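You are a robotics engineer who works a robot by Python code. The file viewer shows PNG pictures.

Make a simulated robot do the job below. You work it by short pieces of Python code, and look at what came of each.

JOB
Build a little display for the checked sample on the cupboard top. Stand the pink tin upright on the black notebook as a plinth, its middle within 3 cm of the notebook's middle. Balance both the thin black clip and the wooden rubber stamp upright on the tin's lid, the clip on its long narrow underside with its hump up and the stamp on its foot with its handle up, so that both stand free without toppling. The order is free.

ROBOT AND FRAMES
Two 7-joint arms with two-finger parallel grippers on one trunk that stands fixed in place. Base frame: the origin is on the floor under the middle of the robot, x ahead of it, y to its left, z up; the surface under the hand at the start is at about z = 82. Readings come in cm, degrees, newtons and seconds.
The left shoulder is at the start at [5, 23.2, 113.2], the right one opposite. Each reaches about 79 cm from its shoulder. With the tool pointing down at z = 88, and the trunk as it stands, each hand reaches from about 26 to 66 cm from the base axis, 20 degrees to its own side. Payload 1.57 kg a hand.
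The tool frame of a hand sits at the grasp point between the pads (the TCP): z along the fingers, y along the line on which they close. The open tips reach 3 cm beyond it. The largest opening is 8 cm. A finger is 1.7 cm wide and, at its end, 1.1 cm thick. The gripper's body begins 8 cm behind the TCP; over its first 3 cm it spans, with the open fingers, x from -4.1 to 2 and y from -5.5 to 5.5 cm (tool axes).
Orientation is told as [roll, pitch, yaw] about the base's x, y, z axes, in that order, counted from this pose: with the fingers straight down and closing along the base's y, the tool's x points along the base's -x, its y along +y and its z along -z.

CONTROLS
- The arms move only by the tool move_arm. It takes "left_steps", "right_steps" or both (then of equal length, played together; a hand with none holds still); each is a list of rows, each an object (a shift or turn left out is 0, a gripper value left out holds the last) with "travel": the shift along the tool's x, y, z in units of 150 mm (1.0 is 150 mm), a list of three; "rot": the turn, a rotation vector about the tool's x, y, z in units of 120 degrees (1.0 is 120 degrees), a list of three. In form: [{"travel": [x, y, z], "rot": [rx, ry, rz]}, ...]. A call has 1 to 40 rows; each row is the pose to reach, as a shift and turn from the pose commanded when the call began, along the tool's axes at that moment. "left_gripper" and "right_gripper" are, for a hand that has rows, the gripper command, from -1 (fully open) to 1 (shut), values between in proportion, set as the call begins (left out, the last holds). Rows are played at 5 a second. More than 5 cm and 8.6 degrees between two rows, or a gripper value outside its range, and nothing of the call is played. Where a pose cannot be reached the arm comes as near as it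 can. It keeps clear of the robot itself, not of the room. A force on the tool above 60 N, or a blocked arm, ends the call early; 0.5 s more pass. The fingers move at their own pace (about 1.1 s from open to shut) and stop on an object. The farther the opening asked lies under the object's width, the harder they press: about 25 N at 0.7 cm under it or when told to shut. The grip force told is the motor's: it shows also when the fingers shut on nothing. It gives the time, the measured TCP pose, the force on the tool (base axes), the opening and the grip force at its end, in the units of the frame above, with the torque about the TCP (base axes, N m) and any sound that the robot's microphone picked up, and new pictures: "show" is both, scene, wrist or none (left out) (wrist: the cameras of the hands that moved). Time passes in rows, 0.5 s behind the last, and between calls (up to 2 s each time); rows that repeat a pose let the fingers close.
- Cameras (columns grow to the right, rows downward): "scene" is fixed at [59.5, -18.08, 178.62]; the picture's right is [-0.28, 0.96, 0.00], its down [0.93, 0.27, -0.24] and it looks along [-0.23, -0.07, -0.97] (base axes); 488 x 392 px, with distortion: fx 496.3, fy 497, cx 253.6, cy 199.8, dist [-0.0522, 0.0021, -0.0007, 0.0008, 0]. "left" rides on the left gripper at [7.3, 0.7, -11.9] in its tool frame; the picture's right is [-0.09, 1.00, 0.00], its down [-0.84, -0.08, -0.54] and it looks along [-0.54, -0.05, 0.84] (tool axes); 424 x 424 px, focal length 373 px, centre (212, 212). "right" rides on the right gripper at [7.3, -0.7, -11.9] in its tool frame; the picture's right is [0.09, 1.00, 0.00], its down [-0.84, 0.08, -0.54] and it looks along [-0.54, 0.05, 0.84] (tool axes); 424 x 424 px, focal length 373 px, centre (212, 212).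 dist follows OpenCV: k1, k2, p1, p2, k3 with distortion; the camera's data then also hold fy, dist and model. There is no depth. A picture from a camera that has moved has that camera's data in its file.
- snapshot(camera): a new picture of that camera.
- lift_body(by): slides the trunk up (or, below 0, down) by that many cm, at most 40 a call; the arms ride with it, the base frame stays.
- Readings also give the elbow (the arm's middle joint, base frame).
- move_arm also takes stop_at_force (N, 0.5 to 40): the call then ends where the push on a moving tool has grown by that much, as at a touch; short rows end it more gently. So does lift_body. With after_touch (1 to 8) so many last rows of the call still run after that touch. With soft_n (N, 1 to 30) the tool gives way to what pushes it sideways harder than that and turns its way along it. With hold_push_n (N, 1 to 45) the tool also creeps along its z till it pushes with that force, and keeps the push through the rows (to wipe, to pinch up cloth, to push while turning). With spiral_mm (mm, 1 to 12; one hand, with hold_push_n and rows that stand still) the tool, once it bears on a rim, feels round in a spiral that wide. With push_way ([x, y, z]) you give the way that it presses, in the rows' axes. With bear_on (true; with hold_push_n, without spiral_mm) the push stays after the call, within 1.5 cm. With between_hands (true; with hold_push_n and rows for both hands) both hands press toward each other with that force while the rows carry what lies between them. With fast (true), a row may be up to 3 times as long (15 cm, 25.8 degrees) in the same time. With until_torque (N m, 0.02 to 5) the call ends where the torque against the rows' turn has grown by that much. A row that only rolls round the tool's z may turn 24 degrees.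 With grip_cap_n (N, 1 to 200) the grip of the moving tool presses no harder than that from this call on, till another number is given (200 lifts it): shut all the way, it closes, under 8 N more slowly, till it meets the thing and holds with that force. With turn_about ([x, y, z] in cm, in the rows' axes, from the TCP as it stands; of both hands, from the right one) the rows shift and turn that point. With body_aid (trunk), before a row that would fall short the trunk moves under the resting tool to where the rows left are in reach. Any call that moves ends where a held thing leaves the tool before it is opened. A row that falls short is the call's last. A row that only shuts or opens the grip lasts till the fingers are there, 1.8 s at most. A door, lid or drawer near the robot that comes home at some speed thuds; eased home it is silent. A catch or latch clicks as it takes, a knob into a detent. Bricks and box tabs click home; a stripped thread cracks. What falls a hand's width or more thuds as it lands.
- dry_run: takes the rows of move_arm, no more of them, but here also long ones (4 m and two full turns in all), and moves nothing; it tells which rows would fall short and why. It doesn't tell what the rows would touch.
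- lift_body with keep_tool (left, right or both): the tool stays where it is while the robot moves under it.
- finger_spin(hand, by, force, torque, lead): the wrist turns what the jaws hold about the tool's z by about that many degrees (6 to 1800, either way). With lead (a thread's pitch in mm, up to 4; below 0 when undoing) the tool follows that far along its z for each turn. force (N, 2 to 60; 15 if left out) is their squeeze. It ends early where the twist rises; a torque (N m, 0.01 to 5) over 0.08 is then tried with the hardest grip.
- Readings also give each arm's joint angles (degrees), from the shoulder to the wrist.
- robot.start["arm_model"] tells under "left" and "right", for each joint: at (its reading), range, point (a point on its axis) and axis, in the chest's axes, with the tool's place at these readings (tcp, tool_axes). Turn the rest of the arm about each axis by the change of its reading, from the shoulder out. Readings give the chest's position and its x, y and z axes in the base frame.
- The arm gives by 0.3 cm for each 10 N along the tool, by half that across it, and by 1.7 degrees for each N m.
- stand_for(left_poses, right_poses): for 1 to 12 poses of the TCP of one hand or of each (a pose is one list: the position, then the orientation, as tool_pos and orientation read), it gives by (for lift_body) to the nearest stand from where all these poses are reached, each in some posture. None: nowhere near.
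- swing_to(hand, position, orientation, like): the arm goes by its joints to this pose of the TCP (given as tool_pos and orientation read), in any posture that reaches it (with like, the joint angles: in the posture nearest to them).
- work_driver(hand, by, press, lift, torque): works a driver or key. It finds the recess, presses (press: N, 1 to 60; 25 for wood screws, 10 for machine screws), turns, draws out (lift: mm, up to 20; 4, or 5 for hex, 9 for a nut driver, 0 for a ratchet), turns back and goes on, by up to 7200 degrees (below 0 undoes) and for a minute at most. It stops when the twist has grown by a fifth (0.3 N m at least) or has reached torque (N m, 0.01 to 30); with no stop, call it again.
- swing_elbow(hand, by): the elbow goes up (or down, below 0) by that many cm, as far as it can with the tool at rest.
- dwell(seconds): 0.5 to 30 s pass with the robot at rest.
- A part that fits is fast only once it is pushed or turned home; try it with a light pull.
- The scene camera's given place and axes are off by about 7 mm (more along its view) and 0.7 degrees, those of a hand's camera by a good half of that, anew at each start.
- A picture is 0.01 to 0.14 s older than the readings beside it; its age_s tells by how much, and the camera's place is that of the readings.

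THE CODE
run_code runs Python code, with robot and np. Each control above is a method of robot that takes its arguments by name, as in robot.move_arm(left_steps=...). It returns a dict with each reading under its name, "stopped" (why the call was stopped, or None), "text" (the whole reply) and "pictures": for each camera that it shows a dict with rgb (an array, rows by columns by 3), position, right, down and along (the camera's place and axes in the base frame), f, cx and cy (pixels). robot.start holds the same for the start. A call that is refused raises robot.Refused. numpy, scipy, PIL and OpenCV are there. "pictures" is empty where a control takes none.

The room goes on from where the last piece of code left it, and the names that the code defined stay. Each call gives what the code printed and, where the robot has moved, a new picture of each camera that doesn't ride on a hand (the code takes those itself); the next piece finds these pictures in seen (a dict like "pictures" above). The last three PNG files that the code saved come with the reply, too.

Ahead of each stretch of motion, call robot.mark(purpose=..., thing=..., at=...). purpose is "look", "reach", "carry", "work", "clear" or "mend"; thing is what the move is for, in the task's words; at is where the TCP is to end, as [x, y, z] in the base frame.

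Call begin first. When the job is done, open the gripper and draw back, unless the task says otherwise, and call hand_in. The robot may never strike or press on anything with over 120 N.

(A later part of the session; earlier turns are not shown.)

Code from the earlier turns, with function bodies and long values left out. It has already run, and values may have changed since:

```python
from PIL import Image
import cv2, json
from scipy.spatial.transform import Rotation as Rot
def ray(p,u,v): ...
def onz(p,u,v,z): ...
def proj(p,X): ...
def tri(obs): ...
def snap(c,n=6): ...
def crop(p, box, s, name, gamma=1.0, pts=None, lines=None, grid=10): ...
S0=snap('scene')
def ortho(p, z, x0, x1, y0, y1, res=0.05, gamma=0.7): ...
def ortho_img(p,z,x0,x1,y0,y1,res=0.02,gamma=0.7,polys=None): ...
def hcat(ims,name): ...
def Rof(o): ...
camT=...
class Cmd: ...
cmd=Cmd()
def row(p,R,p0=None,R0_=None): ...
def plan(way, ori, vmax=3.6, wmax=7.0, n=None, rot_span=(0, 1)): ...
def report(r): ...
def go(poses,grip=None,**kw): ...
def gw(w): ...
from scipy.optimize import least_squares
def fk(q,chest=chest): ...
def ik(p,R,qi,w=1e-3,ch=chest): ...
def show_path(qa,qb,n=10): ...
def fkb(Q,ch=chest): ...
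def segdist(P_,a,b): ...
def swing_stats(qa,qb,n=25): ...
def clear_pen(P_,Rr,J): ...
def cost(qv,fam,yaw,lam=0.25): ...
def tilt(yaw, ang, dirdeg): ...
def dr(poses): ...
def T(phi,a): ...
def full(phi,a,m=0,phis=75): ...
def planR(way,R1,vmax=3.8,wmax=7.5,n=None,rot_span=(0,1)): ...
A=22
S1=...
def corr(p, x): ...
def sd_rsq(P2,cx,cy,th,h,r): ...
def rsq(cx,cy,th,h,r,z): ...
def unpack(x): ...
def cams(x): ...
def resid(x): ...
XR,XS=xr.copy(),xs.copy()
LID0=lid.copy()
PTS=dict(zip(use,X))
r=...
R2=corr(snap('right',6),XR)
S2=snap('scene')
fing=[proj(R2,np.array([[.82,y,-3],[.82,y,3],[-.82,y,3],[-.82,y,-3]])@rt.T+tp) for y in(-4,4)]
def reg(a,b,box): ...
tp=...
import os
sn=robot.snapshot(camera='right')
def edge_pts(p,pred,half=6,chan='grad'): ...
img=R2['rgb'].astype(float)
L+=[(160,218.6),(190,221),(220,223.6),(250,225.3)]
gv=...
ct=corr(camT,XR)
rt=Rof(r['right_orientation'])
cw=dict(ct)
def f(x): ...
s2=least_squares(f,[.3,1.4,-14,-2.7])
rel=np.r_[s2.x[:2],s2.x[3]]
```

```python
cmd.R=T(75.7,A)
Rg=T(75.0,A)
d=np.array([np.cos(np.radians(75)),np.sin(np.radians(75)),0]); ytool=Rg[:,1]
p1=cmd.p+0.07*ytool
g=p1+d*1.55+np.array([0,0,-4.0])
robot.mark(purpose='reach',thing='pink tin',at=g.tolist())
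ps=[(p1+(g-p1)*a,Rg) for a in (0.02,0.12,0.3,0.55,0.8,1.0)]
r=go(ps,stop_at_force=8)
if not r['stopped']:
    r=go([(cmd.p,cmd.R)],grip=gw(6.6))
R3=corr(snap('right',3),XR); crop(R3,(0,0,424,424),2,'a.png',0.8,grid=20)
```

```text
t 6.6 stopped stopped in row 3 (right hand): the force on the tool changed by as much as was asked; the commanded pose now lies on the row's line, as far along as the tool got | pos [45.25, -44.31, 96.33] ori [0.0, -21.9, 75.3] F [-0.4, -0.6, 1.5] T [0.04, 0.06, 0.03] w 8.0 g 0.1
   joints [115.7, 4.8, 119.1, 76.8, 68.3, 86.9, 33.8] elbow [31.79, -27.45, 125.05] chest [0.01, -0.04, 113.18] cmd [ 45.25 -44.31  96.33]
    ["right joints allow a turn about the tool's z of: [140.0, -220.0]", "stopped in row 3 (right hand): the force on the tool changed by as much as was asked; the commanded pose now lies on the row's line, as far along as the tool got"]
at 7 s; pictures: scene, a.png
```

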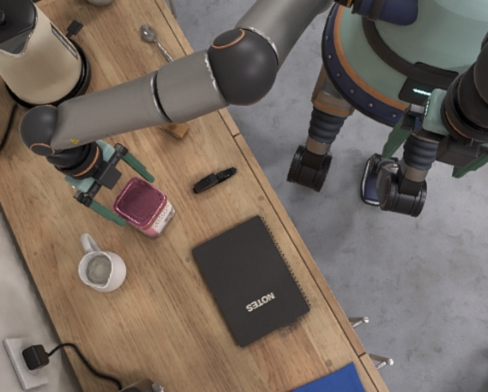

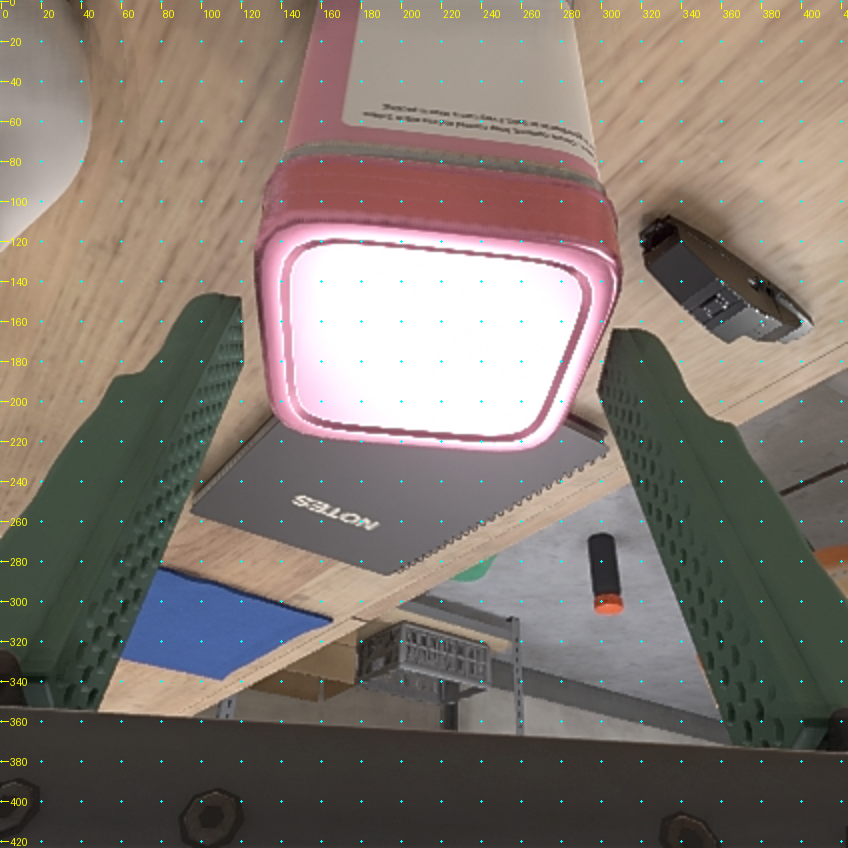

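```python
R3=corr(snap('right',6),XR);S3=snap('scene')
def gaps(p):
    img=p['rgb'].astype(float);o={}
    for nm,v,(a,b) in (('L150',150,(112,136)),('L178',178,(112,140)),('R166',166,(292,314)),('R192',192,(282,306))):
        rowv=img[v-1:v+2,a:b,1].mean(0);g_=np.gradient(rowv)
        i=np.argmax(g_[:len(g_)*2//3]) if nm[0]=='L' else None
        o[nm]=(a,rowv.round().astype(int).tolist())
    return o
for p in (R2,R3):
    for k,v in gaps(p).items():print(k,v)
    print()
for nm,b in (('tin foot',(150,212,180,242)),('tin side',(155,192,180,222)),('lid far corner',(132,212,158,236)),('notes',(240,285,280,318))):
    print(nm,reg(S2,S3,b))
print(reg(R2,R3,(135,105,295,225)),reg(R2,R3,(160,10,285,90)))
hcat([crop(p,(100,160,180,245),9,'b.png',0.7) for p in (S2,S3)],'b.png')
```

```text
L150 (112, [47, 46, 44, 44, 42, 40, 37, 39, 66, 135, 124, 117, 115, 116, 119, 127, 48, 29, 44, 79, 101, 110, 122, 139])
L178 (112, [79, 79, 70, 81, 78, 85, 83, 73, 77, 67, 137, 130, 128, 130, 133, 133, 132, 136, 142, 78, 56, 65, 105, 112, 119, 134, 151, 168])
R166 (292, [223, 205, 187, 167, 145, 120, 106, 127, 102, 58, 123, 158, 163, 125, 42, 22, 30, 34, 36, 43, 43, 47])
R192 (282, [251, 247, 232, 206, 182, 152, 128, 90, 120, 151, 151, 152, 154, 157, 159, 163, 171, 71, 29, 37, 45, 43, 44, 49])

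L150 (112, [48, 46, 44, 43, 42, 40, 36, 37, 59, 132, 126, 126, 122, 117, 117, 127, 54, 29, 41, 68, 96, 103, 114, 129])
L178 (112, [79, 79, 72, 79, 80, 80, 83, 74, 75, 65, 134, 142, 138, 131, 129, 131, 133, 133, 134, 77, 53, 62, 98, 107, 114, 126, 142, 158])
R166 (292, [236, 217, 201, 183, 160, 134, 112, 112, 113, 61, 119, 155, 163, 107, 34, 23, 31, 34, 36, 42, 42, 46])
R192 (282, [253, 253, 245, 224, 197, 176, 133, 96, 101, 149, 151, 149, 151, 155, 157, 164, 166, 69, 27, 35, 45, 41, 43, 50])

tin foot (0.973, array([-0.3 , -0.06], dtype=float32))
tin side (0.981, array([-0.15, -0.15], dtype=float32))
lid far corner (0.969, array([-0.26, -0.2 ], dtype=float32))
notes (1.0, array([-0.  ,  0.01], dtype=float32))
(0.989, array([ 0.36, -0.23], dtype=float32)) (0.943, array([ 0.37, -0.38], dtype=float32))
at 7 s; pictures: b.png
```

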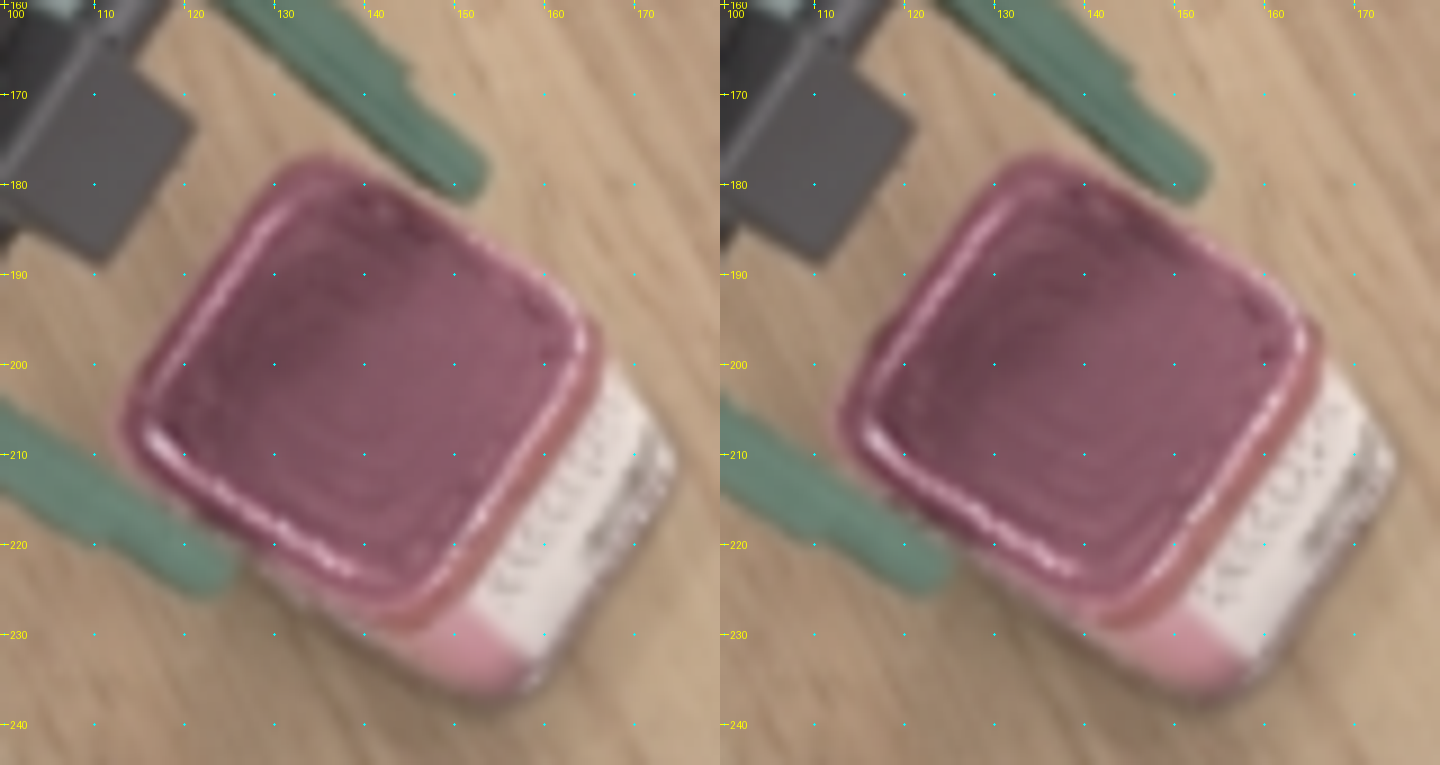

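```python
cmd.R=Rg
p1=cmd.p+np.array([0,0,0.45]); p2=p1+0.17*Rg[:,1]
robot.mark(purpose='mend',thing='pink tin',at=p2.tolist())
r=go([(p1,Rg),(p2,Rg)])
R4=corr(snap('right',6),XR);S4=snap('scene')
for k,v in gaps(R4).items():print(k,v)
for nm,b in (('tin side',(155,192,180,222)),('lid far corner',(132,212,158,236))):
    print(nm,reg(S3,S4,b),reg(S1,S4,b))
def lid_edges(p,xguess,cw,half=3.5):
    # silhouette points of the lid near the model outline (left, far and right sides)
    img=p['rgb'].astype(np.float32);pts=rsq(*xguess[:3],LID0[3],LID0[4],xguess[3]-.08)
    seg=np.vstack([np.linspace(a,b,12) for a,b in zip(pts[:-1],pts[1:]) if np.linalg.norm(a-b)>2]);uv=proj(cw,seg);c=proj(cw,[*xguess[:2],xguess[3]])[0];o=[]
    for i,q in enumerate(uv):
        j=i//12*12;t=uv[j+11]-uv[j];n=np.array([t[1],-t[0]]);n/=np.linalg.norm(n);n*=np.sign(n@(q-c))
        if abs(n[1])>.8: continue
        s=np.arange(-half,half,.25);P_=(q+np.outer(s,n)).astype(np.float32)
        val=cv2.remap(img[...,1],P_[None,:,0].copy(),P_[None,:,1].copy(),cv2.INTER_LINEAR)[0];g_=np.convolve(np.gradient(val),np.ones(3)/3,'same');k=np.argmax(g_)
        o.append(P_[k])
    return np.array(o)
def camworld(R):
    cw=dict(ct);cw['position']=R@ct['position']
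    for k in('right','down','along'):cw[k]=R@ct[k]
    return cw
cw=camworld(T(75,A))
for p,xg in ((R3,[.33,1.53,-15.1,-2.84]),(R4,[.45,1.5,-15.1,-3.2])):
    E=lid_edges(p,xg,cw)
    for z in ([xg[3]]):
        Q=np.array([onz(cw,u,v,z-.08) for u,v in E]);yy=Q@Rg[:,1];xx=Q@d
        for sgn in(-1,1):
            m=yy*sgn>0;print(z,sgn,np.polyfit(xx[m]-1,yy[m],1).round(3),np.std(yy[m]-np.polyval(np.polyfit(xx[m],yy[m],1),xx[m])).round(3))
crop(R4,(100,60,330,240),5,'a.png',0.9,pts=E)
```

```text
t 7.4 stopped None | pos [44.93, -44.22, 96.79] ori [-0.1, -21.8, 75.2] F [-0.7, -0.7, -0.5] T [-0.04, -0.03, -0.01] w 8.01 g 0.1
   joints [116.3, 4.4, 118.8, 77.8, 68.2, 87.0, 33.4] elbow [31.65, -27.02, 125.3] chest [0.04, -0.06, 113.19] cmd [ 45.09 -44.27  96.78]
    ["right joints allow a turn about the tool's z of: [140.0, -220.0]"]
L150 (112, [50, 48, 46, 45, 45, 44, 41, 44, 69, 138, 126, 120, 119, 139, 102, 53, 49, 87, 94, 104, 119, 135, 154, 174])
L178 (112, [83, 82, 75, 85, 82, 90, 88, 79, 81, 71, 140, 136, 135, 136, 136, 139, 140, 86, 65, 66, 100, 105, 117, 130, 146, 163, 188, 243])
R166 (292, [136, 68, 99, 149, 147, 152, 158, 163, 165, 164, 161, 161, 168, 129, 47, 32, 42, 44, 45, 46, 46, 49])
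R192 (282, [103, 127, 150, 152, 154, 157, 161, 163, 164, 164, 164, 162, 163, 166, 168, 174, 183, 77, 39, 45, 52, 49, 50, 55])
tin side (0.999, array([-0.02, -0.01], dtype=float32)) (0.968, array([-0.13, -0.2 ], dtype=float32))
lid far corner (0.997, array([-0.03,  0.02], dtype=float32)) (0.927, array([-0.42, -0.44], dtype=float32))
-2.84 -1 [-0.021 -3.649] 0.012
-2.84 1 [0.016 3.822] 0.039
-3.2 -1 [-0.017 -3.831] 0.022
-3.2 1 [0.008 3.63 ] 0.048
at 7 s; pictures: scene, a.png
```

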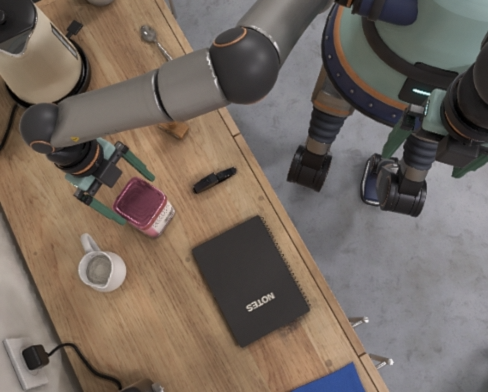

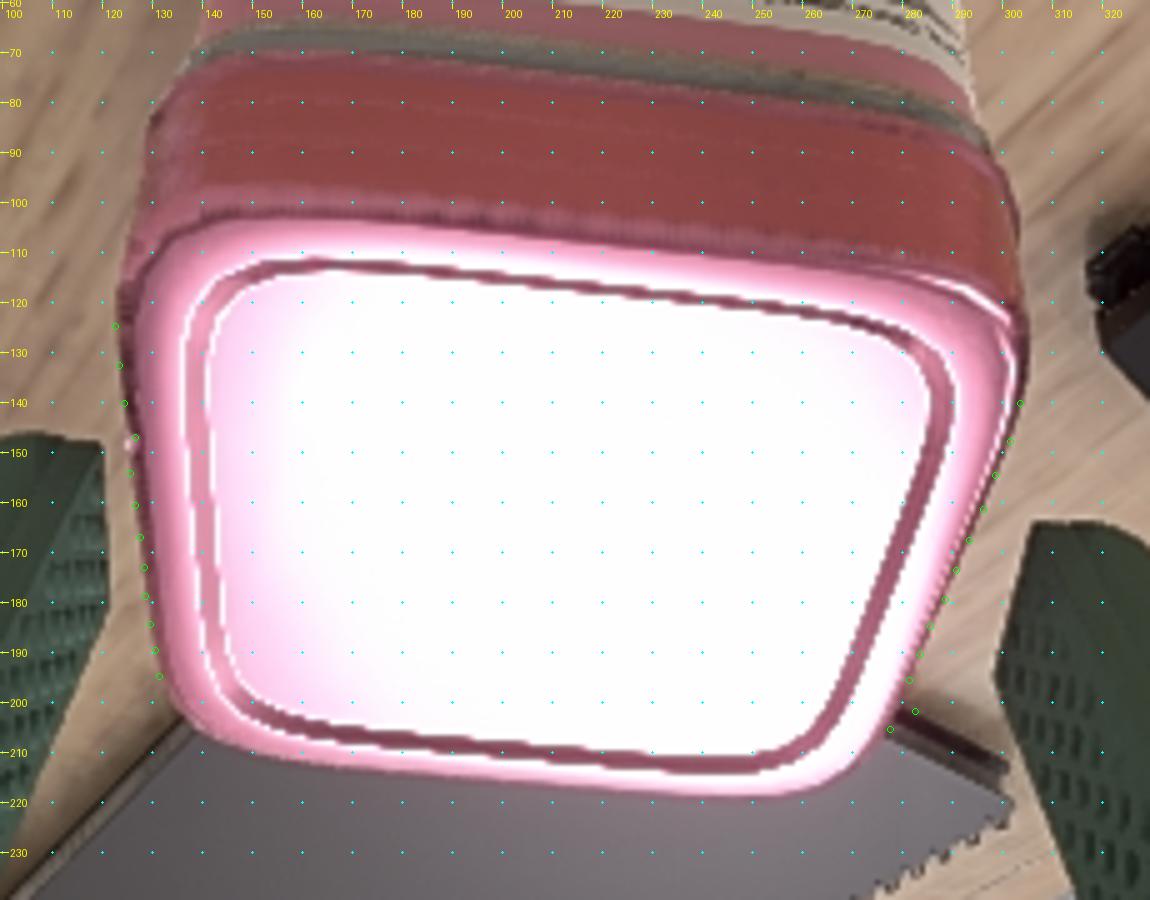

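```python
p1=cmd.p-0.02*Rg[:,1]
g=p1+d*1.5+np.array([0,0,-4.4])
robot.mark(purpose='reach',thing='pink tin',at=g.tolist())
ps=[(p1+(g-p1)*a,Rg) for a in (0.08,0.2,0.42,0.72,1.0)]
r=go(ps,stop_at_force=8)
if not r['stopped']:
    r=go([(cmd.p,cmd.R)],grip=gw(6.6))
R5=corr(snap('right',3),XR); crop(R5,(0,0,424,424),2,'a.png',0.8,grid=20)
```

```text
t 8.6 stopped stopped in row 3 (right hand): the force on the tool changed by as much as was asked; the commanded pose now lies on the row's line, as far along as the tool got | pos [45.03, -44.08, 96.49] ori [-0.2, -21.8, 75.2] F [-0.4, -0.3, 0.1] T [-0.01, -0.05, -0.01] w 8.01 g 0.1
   joints [115.9, 4.3, 119.0, 77.8, 68.6, 86.7, 33.3] elbow [31.63, -27.46, 125.02] chest [0.03, -0.05, 113.18] cmd [ 45.03 -44.08  96.49]
    ["right joints allow a turn about the tool's z of: [140.0, -220.0]", "stopped in row 3 (right hand): the force on the tool changed by as much as was asked; the commanded pose now lies on the row's line, as far along as the tool got"]
at 9 s; pictures: scene, a.png
```

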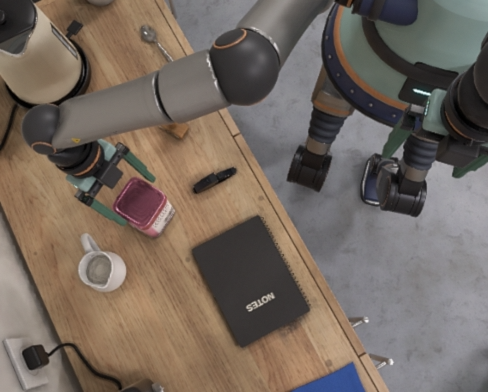

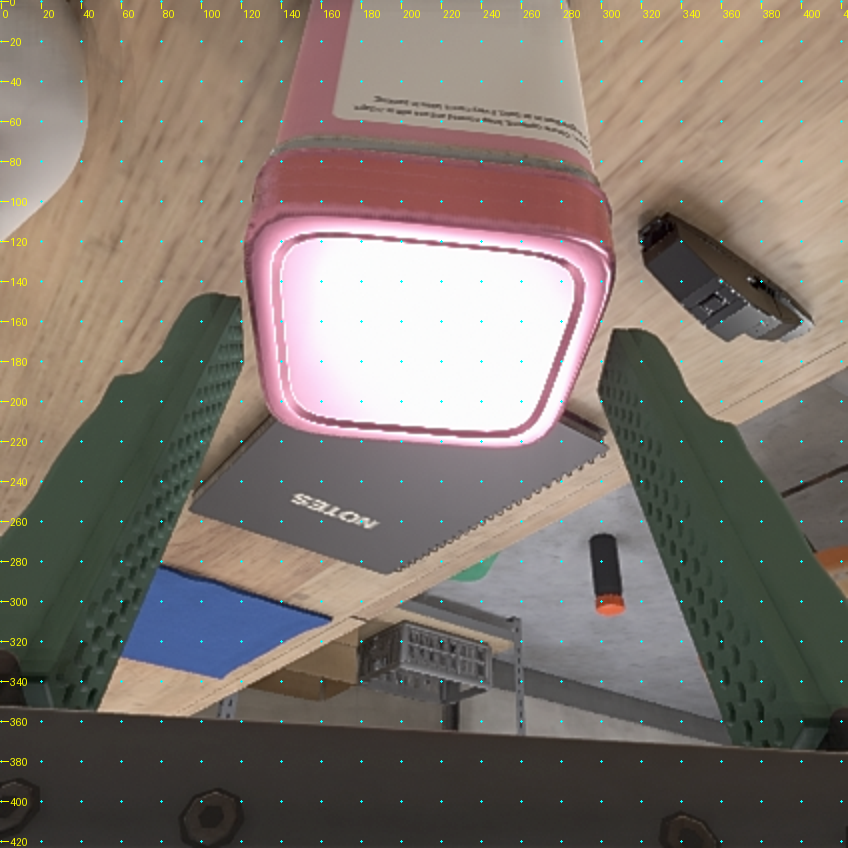

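```python
R5=corr(snap('right',8),XR);S5=snap('scene')
def subedge(p,v,u0,u1,sign,ch=1):
    rowv=p['rgb'][v,u0:u1,ch].astype(float);dd=sign*np.diff(rowv);k=np.argmax(dd);a,b=max(k-1,0),min(k+2,len(dd));w_=np.clip(dd[a:b],0,None)
    return u0+0.5+np.dot(w_,np.arange(a,b))/w_.sum()
fl=[(subedge(R4,v,116,124,1),v) for v in range(151,180,2)]
fr=[(subedge(R4,v,int(305.8-(v-164)*.26)-3,int(305.8-(v-164)*.26)+5,-1),v) for v in range(166,193,2)]
def ontool(u,v,z):
    o,dv=ray(ct,u,v);return o+dv*(z-o[2])/dv[2]
yl=np.array([ontool(u,v,3) for u,v in fl]);yr=np.array([ontool(u,v,3) for u,v in fr])
print('finger L',yl[:,1].round(2),yl[[0,-1],0].round(2));print('finger R',yr[:,1].round(2),yr[[0,-1],0].round(2))
Y0=(yl[:,1].mean()+yr[:,1].mean())/2;print('finger middle',Y0,'gap',yr[:,1].mean()-yl[:,1].mean())
def lid_sides(p,z):
    Lp=[];Rp=[]
    for v in range(148,190,2):
        uf=int(np.ceil(120.3+max(v-150,0)*.04))+1
        Lp.append((subedge(p,v,uf,uf+12,-1),v))
    for v in range(152,192,2):
        um=int(307.5-(v-151)*.45);hi=min(um+4,int(305.8-(v-164)*.26)) if v>161 else um+4
        Rp.append((subedge(p,v,um-9,hi,1,1),v))
    o=[]
    for Lx in(Lp,Rp):
        Q=np.array([onz(cw,u,v,z) for u,v in Lx]);o.append((Q@d,Q@Rg[:,1]-Y0))
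    return o
for nm,p,z in(('R2',R2,-3.1),('R3',R3,-3.1),('R4',R4,-3.47),('R5',R5,-3.17)):
    o=lid_sides(p,z);a,b=np.median(o[0][1]),np.median(o[1][1]);print(nm,'L',o[0][1][::2].round(2),'\n   R',o[1][1][::2].round(2),'width',round(b-a,2),'centre',round((a+b)/2,3))
for nm,b in (('tin side',(155,192,180,222)),('lid far corner',(132,212,158,236))):
    print(nm,reg(S4,S5,b))
```

```text
finger L [-3.99 -3.99 -4.   -3.99 -4.   -3.99 -4.   -3.99 -3.98 -3.98 -3.99 -3.99 -3.99 -3.99 -3.99] [ 0.66 -0.69]
finger R [4.03 4.02 4.03 4.02 4.03 4.02 4.02 4.02 4.02 4.02 4.03 4.02 4.01 4.03] [ 0.68 -0.64]
finger middle 0.015992413232178926 gap 8.014293506497225
R2 L [-3.7  -3.71 -3.71 -3.72 -3.72 -3.73 -3.73 -3.73 -3.75 -3.76 -3.76] 
   R [3.87 3.86 3.88 3.88 3.87 3.86 3.87 3.86 3.86 3.38] width 7.6 centre 0.07
R3 L [-3.7  -3.71 -3.71 -3.72 -3.72 -3.73 -3.73 -3.73 -3.74 -3.74 -3.76] 
   R [3.88 3.89 3.89 3.88 3.88 3.89 3.88 3.87 3.4  3.38] width 7.6 centre 0.077
R4 L [-3.86 -3.9  -3.9  -3.91 -3.92 -3.92 -3.92 -3.93 -3.92 -3.94 -3.93] 
   R [3.69 3.7  3.69 3.68 3.7  3.69 3.68 3.69 3.68 3.67] width 7.61 centre -0.116
R5 L [-3.89 -3.89 -3.89 -3.89 -3.9  -3.89 -3.9  -3.89 -3.9  -3.9  -3.9 ] 
   R [3.61 3.73 3.74 3.74 3.74 3.74 3.74 3.74 3.74 3.74] width 7.63 centre -0.079
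tin side (0.968, array([-0.27, -0.08], dtype=float32))
lid far corner (0.983, array([-0.21,  0.04], dtype=float32))
at 9 s; pictures: none, as the robot has not moved
```

```python
cmd.R=Rg
p1=cmd.p+np.array([0,0,0.3]); p2=p1-0.075*Rg[:,1]
robot.mark(purpose='mend',thing='pink tin',at=p2.tolist())
r=go([(p1,Rg),(p2,Rg)])
R6=corr(snap('right',8),XR);S6=snap('scene')
o=lid_sides(R6,-3.47);a,b=np.median(o[0][1]),np.median(o[1][1]);print('L',o[0][1][::2].round(2),'\n   R',o[1][1][::2].round(2),'width',round(b-a,2),'centre',round((a+b)/2,3))
crop(R6,(100,60,330,240),5,'a.png',0.9)
```

```text
t 9.2 stopped None | pos [45.23, -44.19, 96.73] ori [-0.1, -21.8, 75.2] F [-0.3, 0.1, -0.1] T [-0.01, 0.0, -0.01] w 8.01 g 0.2
   joints [116.1, 4.3, 118.8, 77.5, 68.4, 87.1, 33.7] elbow [31.84, -27.08, 125.47] chest [0.04, -0.06, 113.19] cmd [ 45.1  -44.1   96.79]
    ["right joints allow a turn about the tool's z of: [140.0, -220.0]"]
L [-3.81 -3.82 -3.81 -3.82 -3.82 -3.83 -3.81 -3.82 -3.81 -3.82 -3.82] 
   R [3.68 3.8  3.79 3.8  3.8  3.79 3.8  3.8  3.79 3.8 ] width 7.61 centre -0.01
at 9 s; pictures: scene, a.png
```

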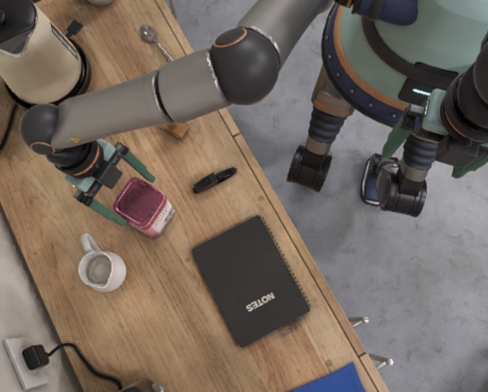

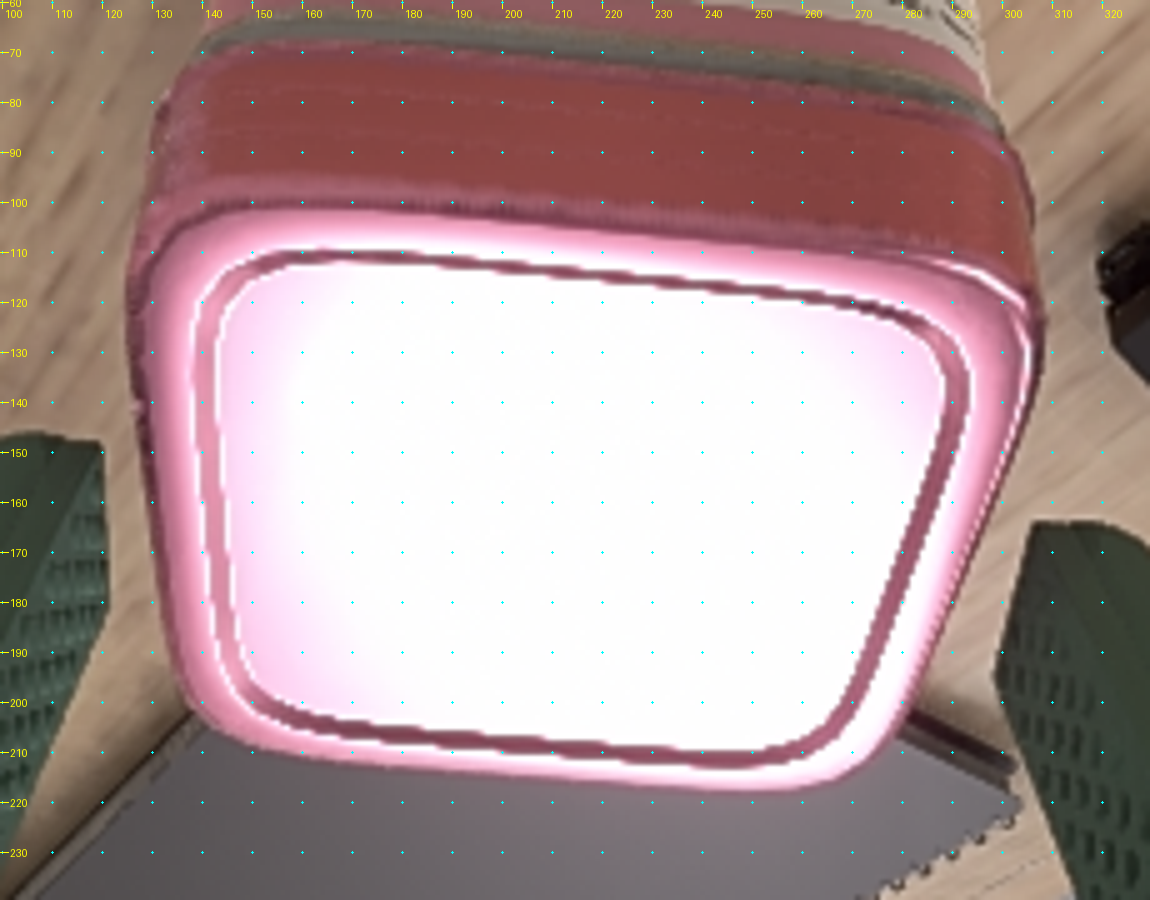

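```python
p1=cmd.p.copy()
g=p1+d*1.45+np.array([0,0,-4.4])
robot.mark(purpose='reach',thing='pink tin',at=g.tolist())
ps=[(p1+(g-p1)*a,Rg) for a in (0.06,0.13,0.22,0.42,0.72,1.0)]
r=go(ps,stop_at_force=8)
if not r['stopped']:
    r=go([(cmd.p,cmd.R)],grip=gw(6.6))
R7=corr(snap('right',6),XR); crop(R7,(0,0,424,424),2,'a.png',0.8,grid=20)
```

```text
t 10.5 stopped stopped in row 4 (right hand): the force on the tool changed by as much as was asked; the commanded pose now lies on the row's line, as far along as the tool got | pos [45.13, -44.12, 96.44] ori [-0.2, -21.8, 75.2] F [0.1, -0.3, 0.1] T [-0.05, -0.02, -0.01] w 8.01 g 0.0
   joints [115.8, 4.2, 118.9, 77.8, 68.8, 86.7, 33.4] elbow [32.07, -27.02, 125.07] chest [0.02, -0.05, 113.17] cmd [ 45.13 -44.12  96.44]
    ["right joints allow a turn about the tool's z of: [140.0, -220.0]", "stopped in row 4 (right hand): the force on the tool changed by as much as was asked; the commanded pose now lies on the row's line, as far along as the tool got"]
at 11 s; pictures: scene, a.png
```

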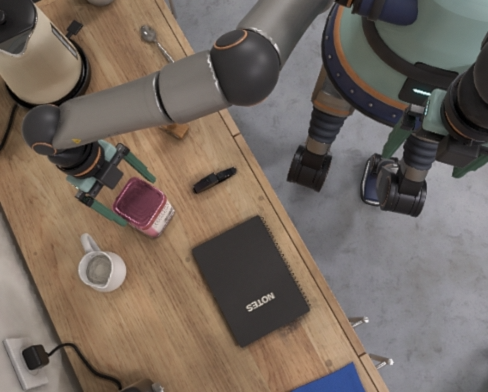

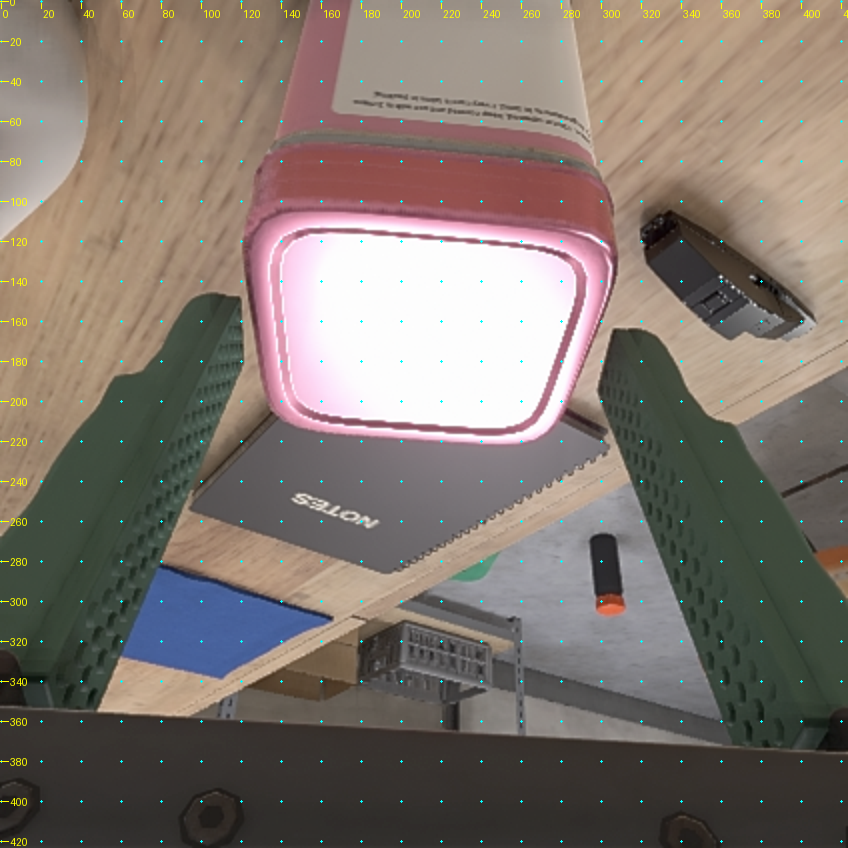

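```python
S7=snap('scene',10)
o=lid_sides(R7,-3.13);a,b=np.median(o[0][1]),np.median(o[1][1]);print('L',o[0][1][::2].round(2),'\n   R',o[1][1][::2].round(2),'width',round(b-a,2),'centre',round((a+b)/2,3))
for nm,b in (('tin side',(155,192,180,222)),('lid far corner',(132,212,158,236))):
    print(nm,reg(S6,S7,b),reg(S0,S7,b))
crop(S7,(100,160,180,245),14,'b.png',0.7)
crop(R7,(100,0,330,240),5,'a.png',0.8)
```

```text
L [-3.87 -3.87 -3.87 -3.87 -3.86 -3.87 -3.86 -3.87 -3.86 -3.86 -3.86] 
   R [3.72 3.72 3.73 3.72 3.74 3.73 3.74 3.74 3.74 3.75] width 7.6 centre -0.064
tin side (0.968, array([-0.28,  0.04], dtype=float32)) (0.924, array([-0.58, -0.39], dtype=float32))
lid far corner (0.987, array([-0.14, -0.06], dtype=float32)) (0.905, array([-0.61, -0.38], dtype=float32))
at 11 s; pictures: b.png, a.png
```

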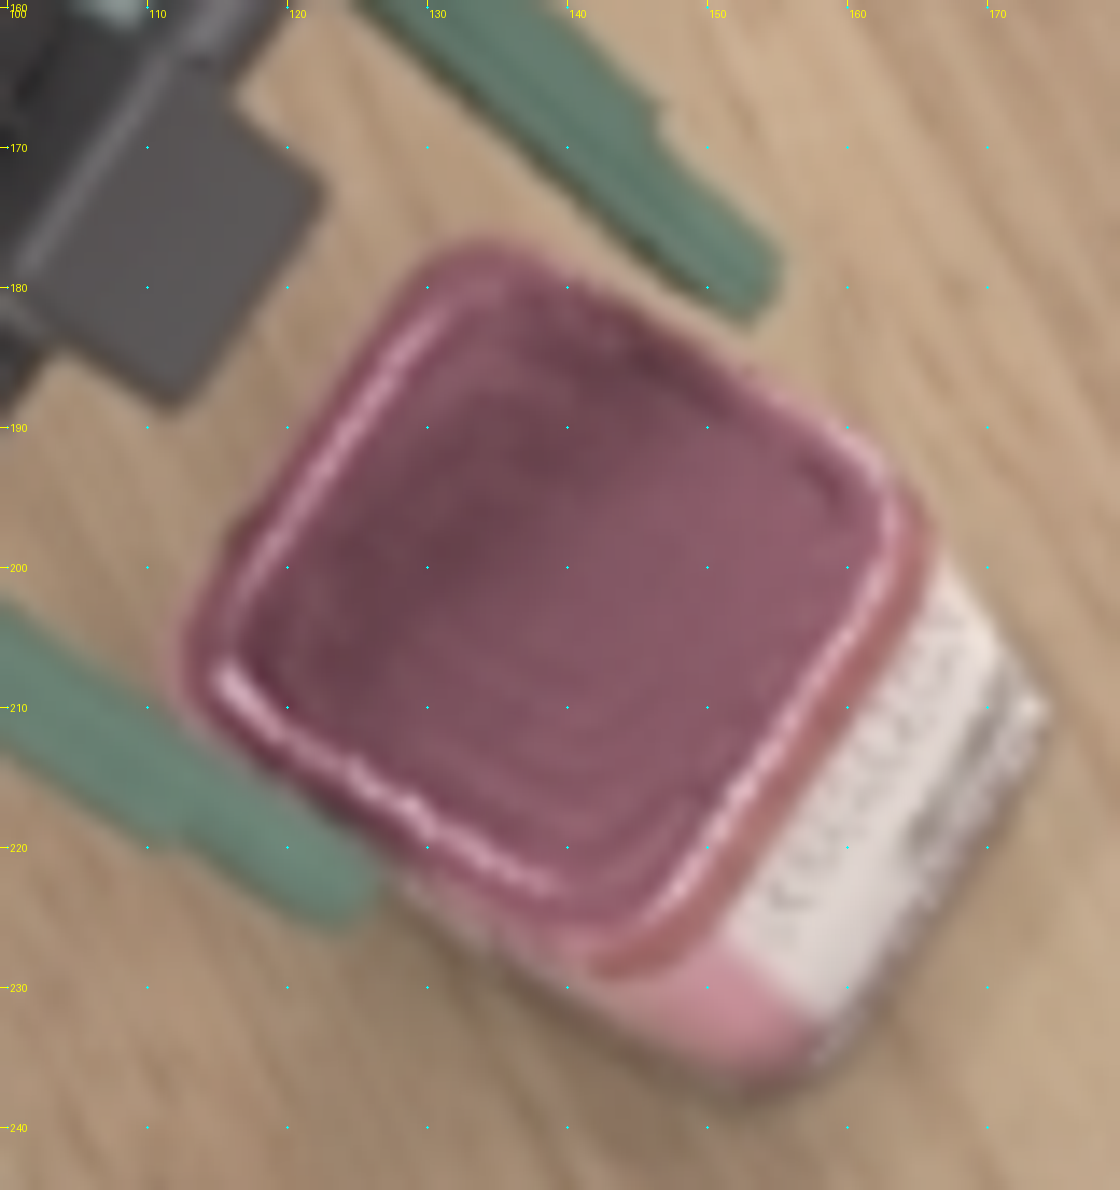

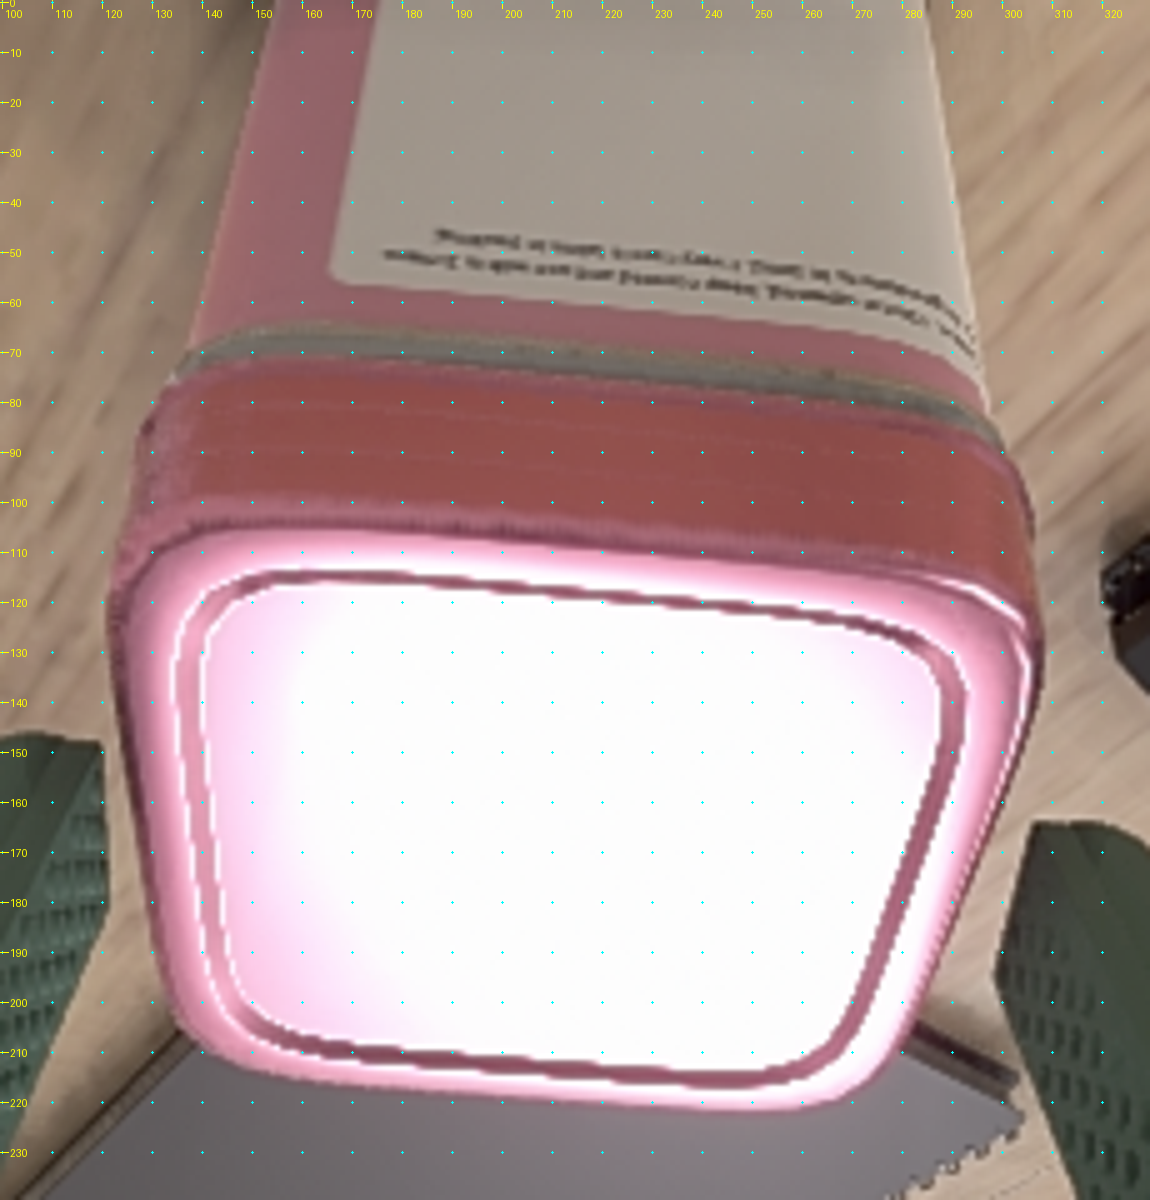

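```python
cmd.R=Rg
p1=cmd.p+np.array([0,0,-0.22])
robot.mark(purpose='mend',thing='pink tin',at=p1.tolist())
r=go([(p1,Rg)]*3)
Fv=np.array(r['right_force']);Tv=np.array(r['right_ft_torque'])*100
B=np.c_[d,Rg[:,1],[0,0,1]];print('F (d,y,z)',(B.T@Fv).round(1),'T Ncm (d,y,z)',(B.T@Tv).round(1))
R8=corr(snap('right',6),XR)
o=lid_sides(R8,-3.1);a,b=np.median(o[0][1]),np.median(o[1][1]);print('width',round(b-a,2),'centre',round((a+b)/2,3))
crop(R8,(100,60,330,240),5,'a.png',0.9)
```

```text
t 11.4 stopped None | pos [45.17, -44.14, 96.39] ori [-0.4, -21.8, 75.4] F [-0.1, 0.4, 4.0] T [-0.02, -0.15, 0.01] w 8.01 g 0.0
   joints [115.7, 4.2, 119.0, 77.8, 69.0, 86.5, 33.2] elbow [32.07, -27.02, 125.07] chest [0.01, -0.04, 113.19] cmd [ 45.13 -44.12  96.22]
    ["right joints allow a turn about the tool's z of: [140.0, -220.0]"]
F (d,y,z) [0.4 0.2 4. ] T Ncm (d,y,z) [-15.  -2.   1.]
width 7.62 centre -0.048
at 11 s; pictures: scene, a.png
```

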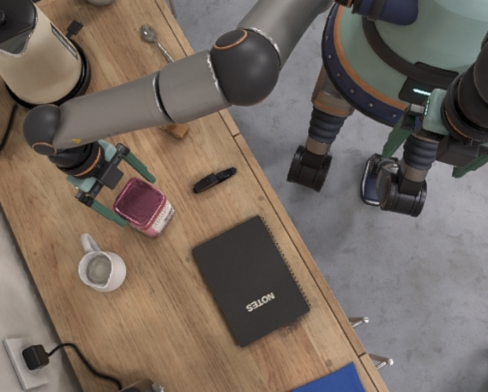

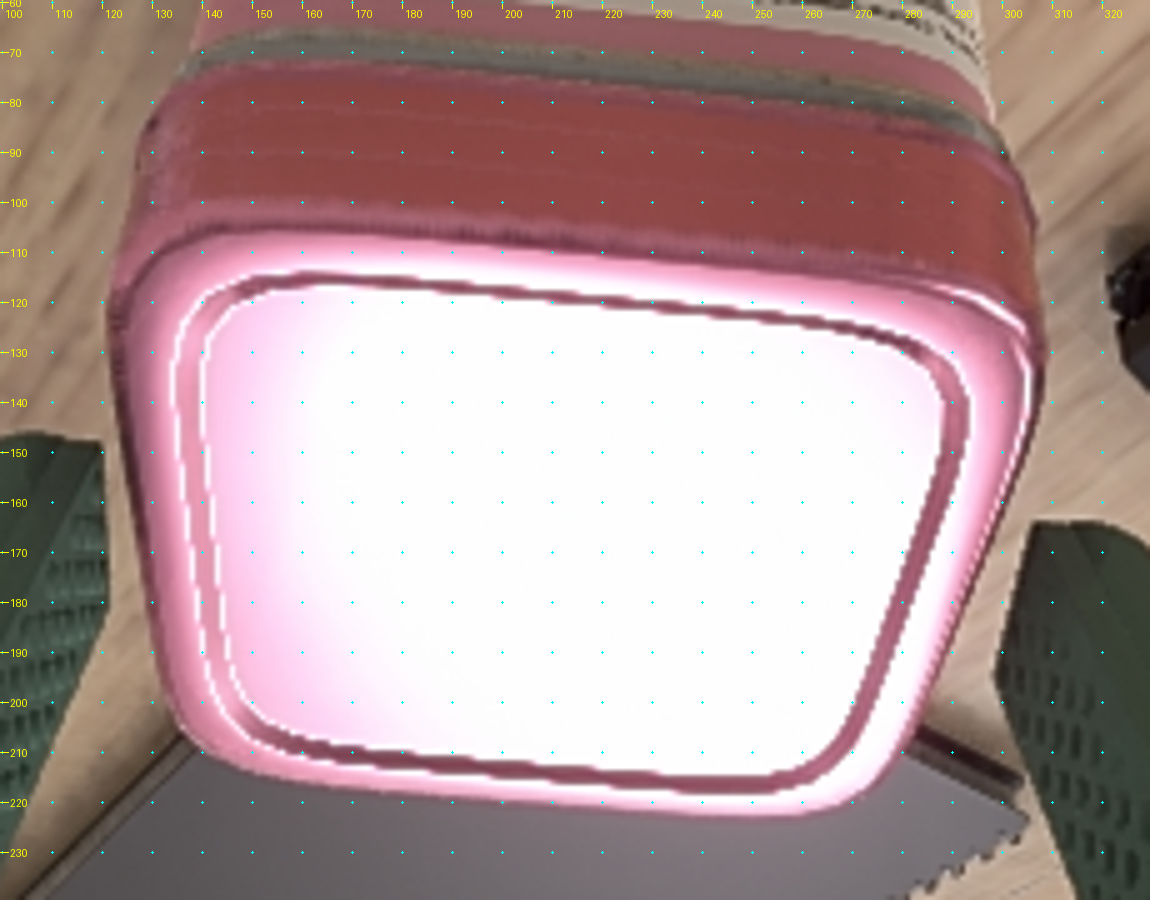

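```python
yv=Rg[:,1].copy(); zv=np.array([0,0,1.])
def rolled(pL,ang):
    R=Rot.from_rotvec(d*np.radians(-ang)).as_matrix()@Rg
    return pL-R@np.array([.82,-4,3]),R
Lc=cmd.p+Rg@np.array([.82,-4,3])       # far tip's lower corner, as commanded (0.22 under its touch)
L1=Lc+0.40*zv
ps=[rolled(L1,0),rolled(L1+.15*yv,1.0),rolled(L1+.15*yv,3),rolled(L1+.15*yv,4.2),rolled(L1+0*yv,4.2),rolled(L1-.2*yv,4.2)]
robot.mark(purpose='mend',thing='pink tin',at=ps[-1][0].tolist())
r=go(ps); L2=L1-.2*yv
R9=corr(snap('right',6),XR);S9=snap('scene',8)
for nm,b in (('tin side',(155,192,180,222)),('lid far corner',(132,212,158,236))):
    print(nm,reg(S7,S9,b))
crop(R9,(100,60,330,240),5,'a.png',0.9);crop(S9,(100,160,180,245),12,'b.png',0.7)
```

```text
t 12.9 stopped None | pos [45.13, -44.13, 96.22] ori [-4.5, -22.0, 76.7] F [-0.8, 0.9, 0.3] T [0.06, 0.04, 0.03] w 8.01 g 0.1
   joints [117.2, 3.4, 119.4, 82.1, 71.4, 83.6, 29.1] elbow [31.67, -26.8, 125.81] chest [0.03, -0.06, 113.19] cmd [ 45.12 -44.12  96.32]
    ["right joints allow a turn about the tool's z of: [140.0, -210.0]"]
tin side (0.962, array([-0.35,  0.6 ], dtype=float32))
lid far corner (0.968, array([-0.28,  0.65], dtype=float32))
at 13 s; pictures: scene, a.png, b.png
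```

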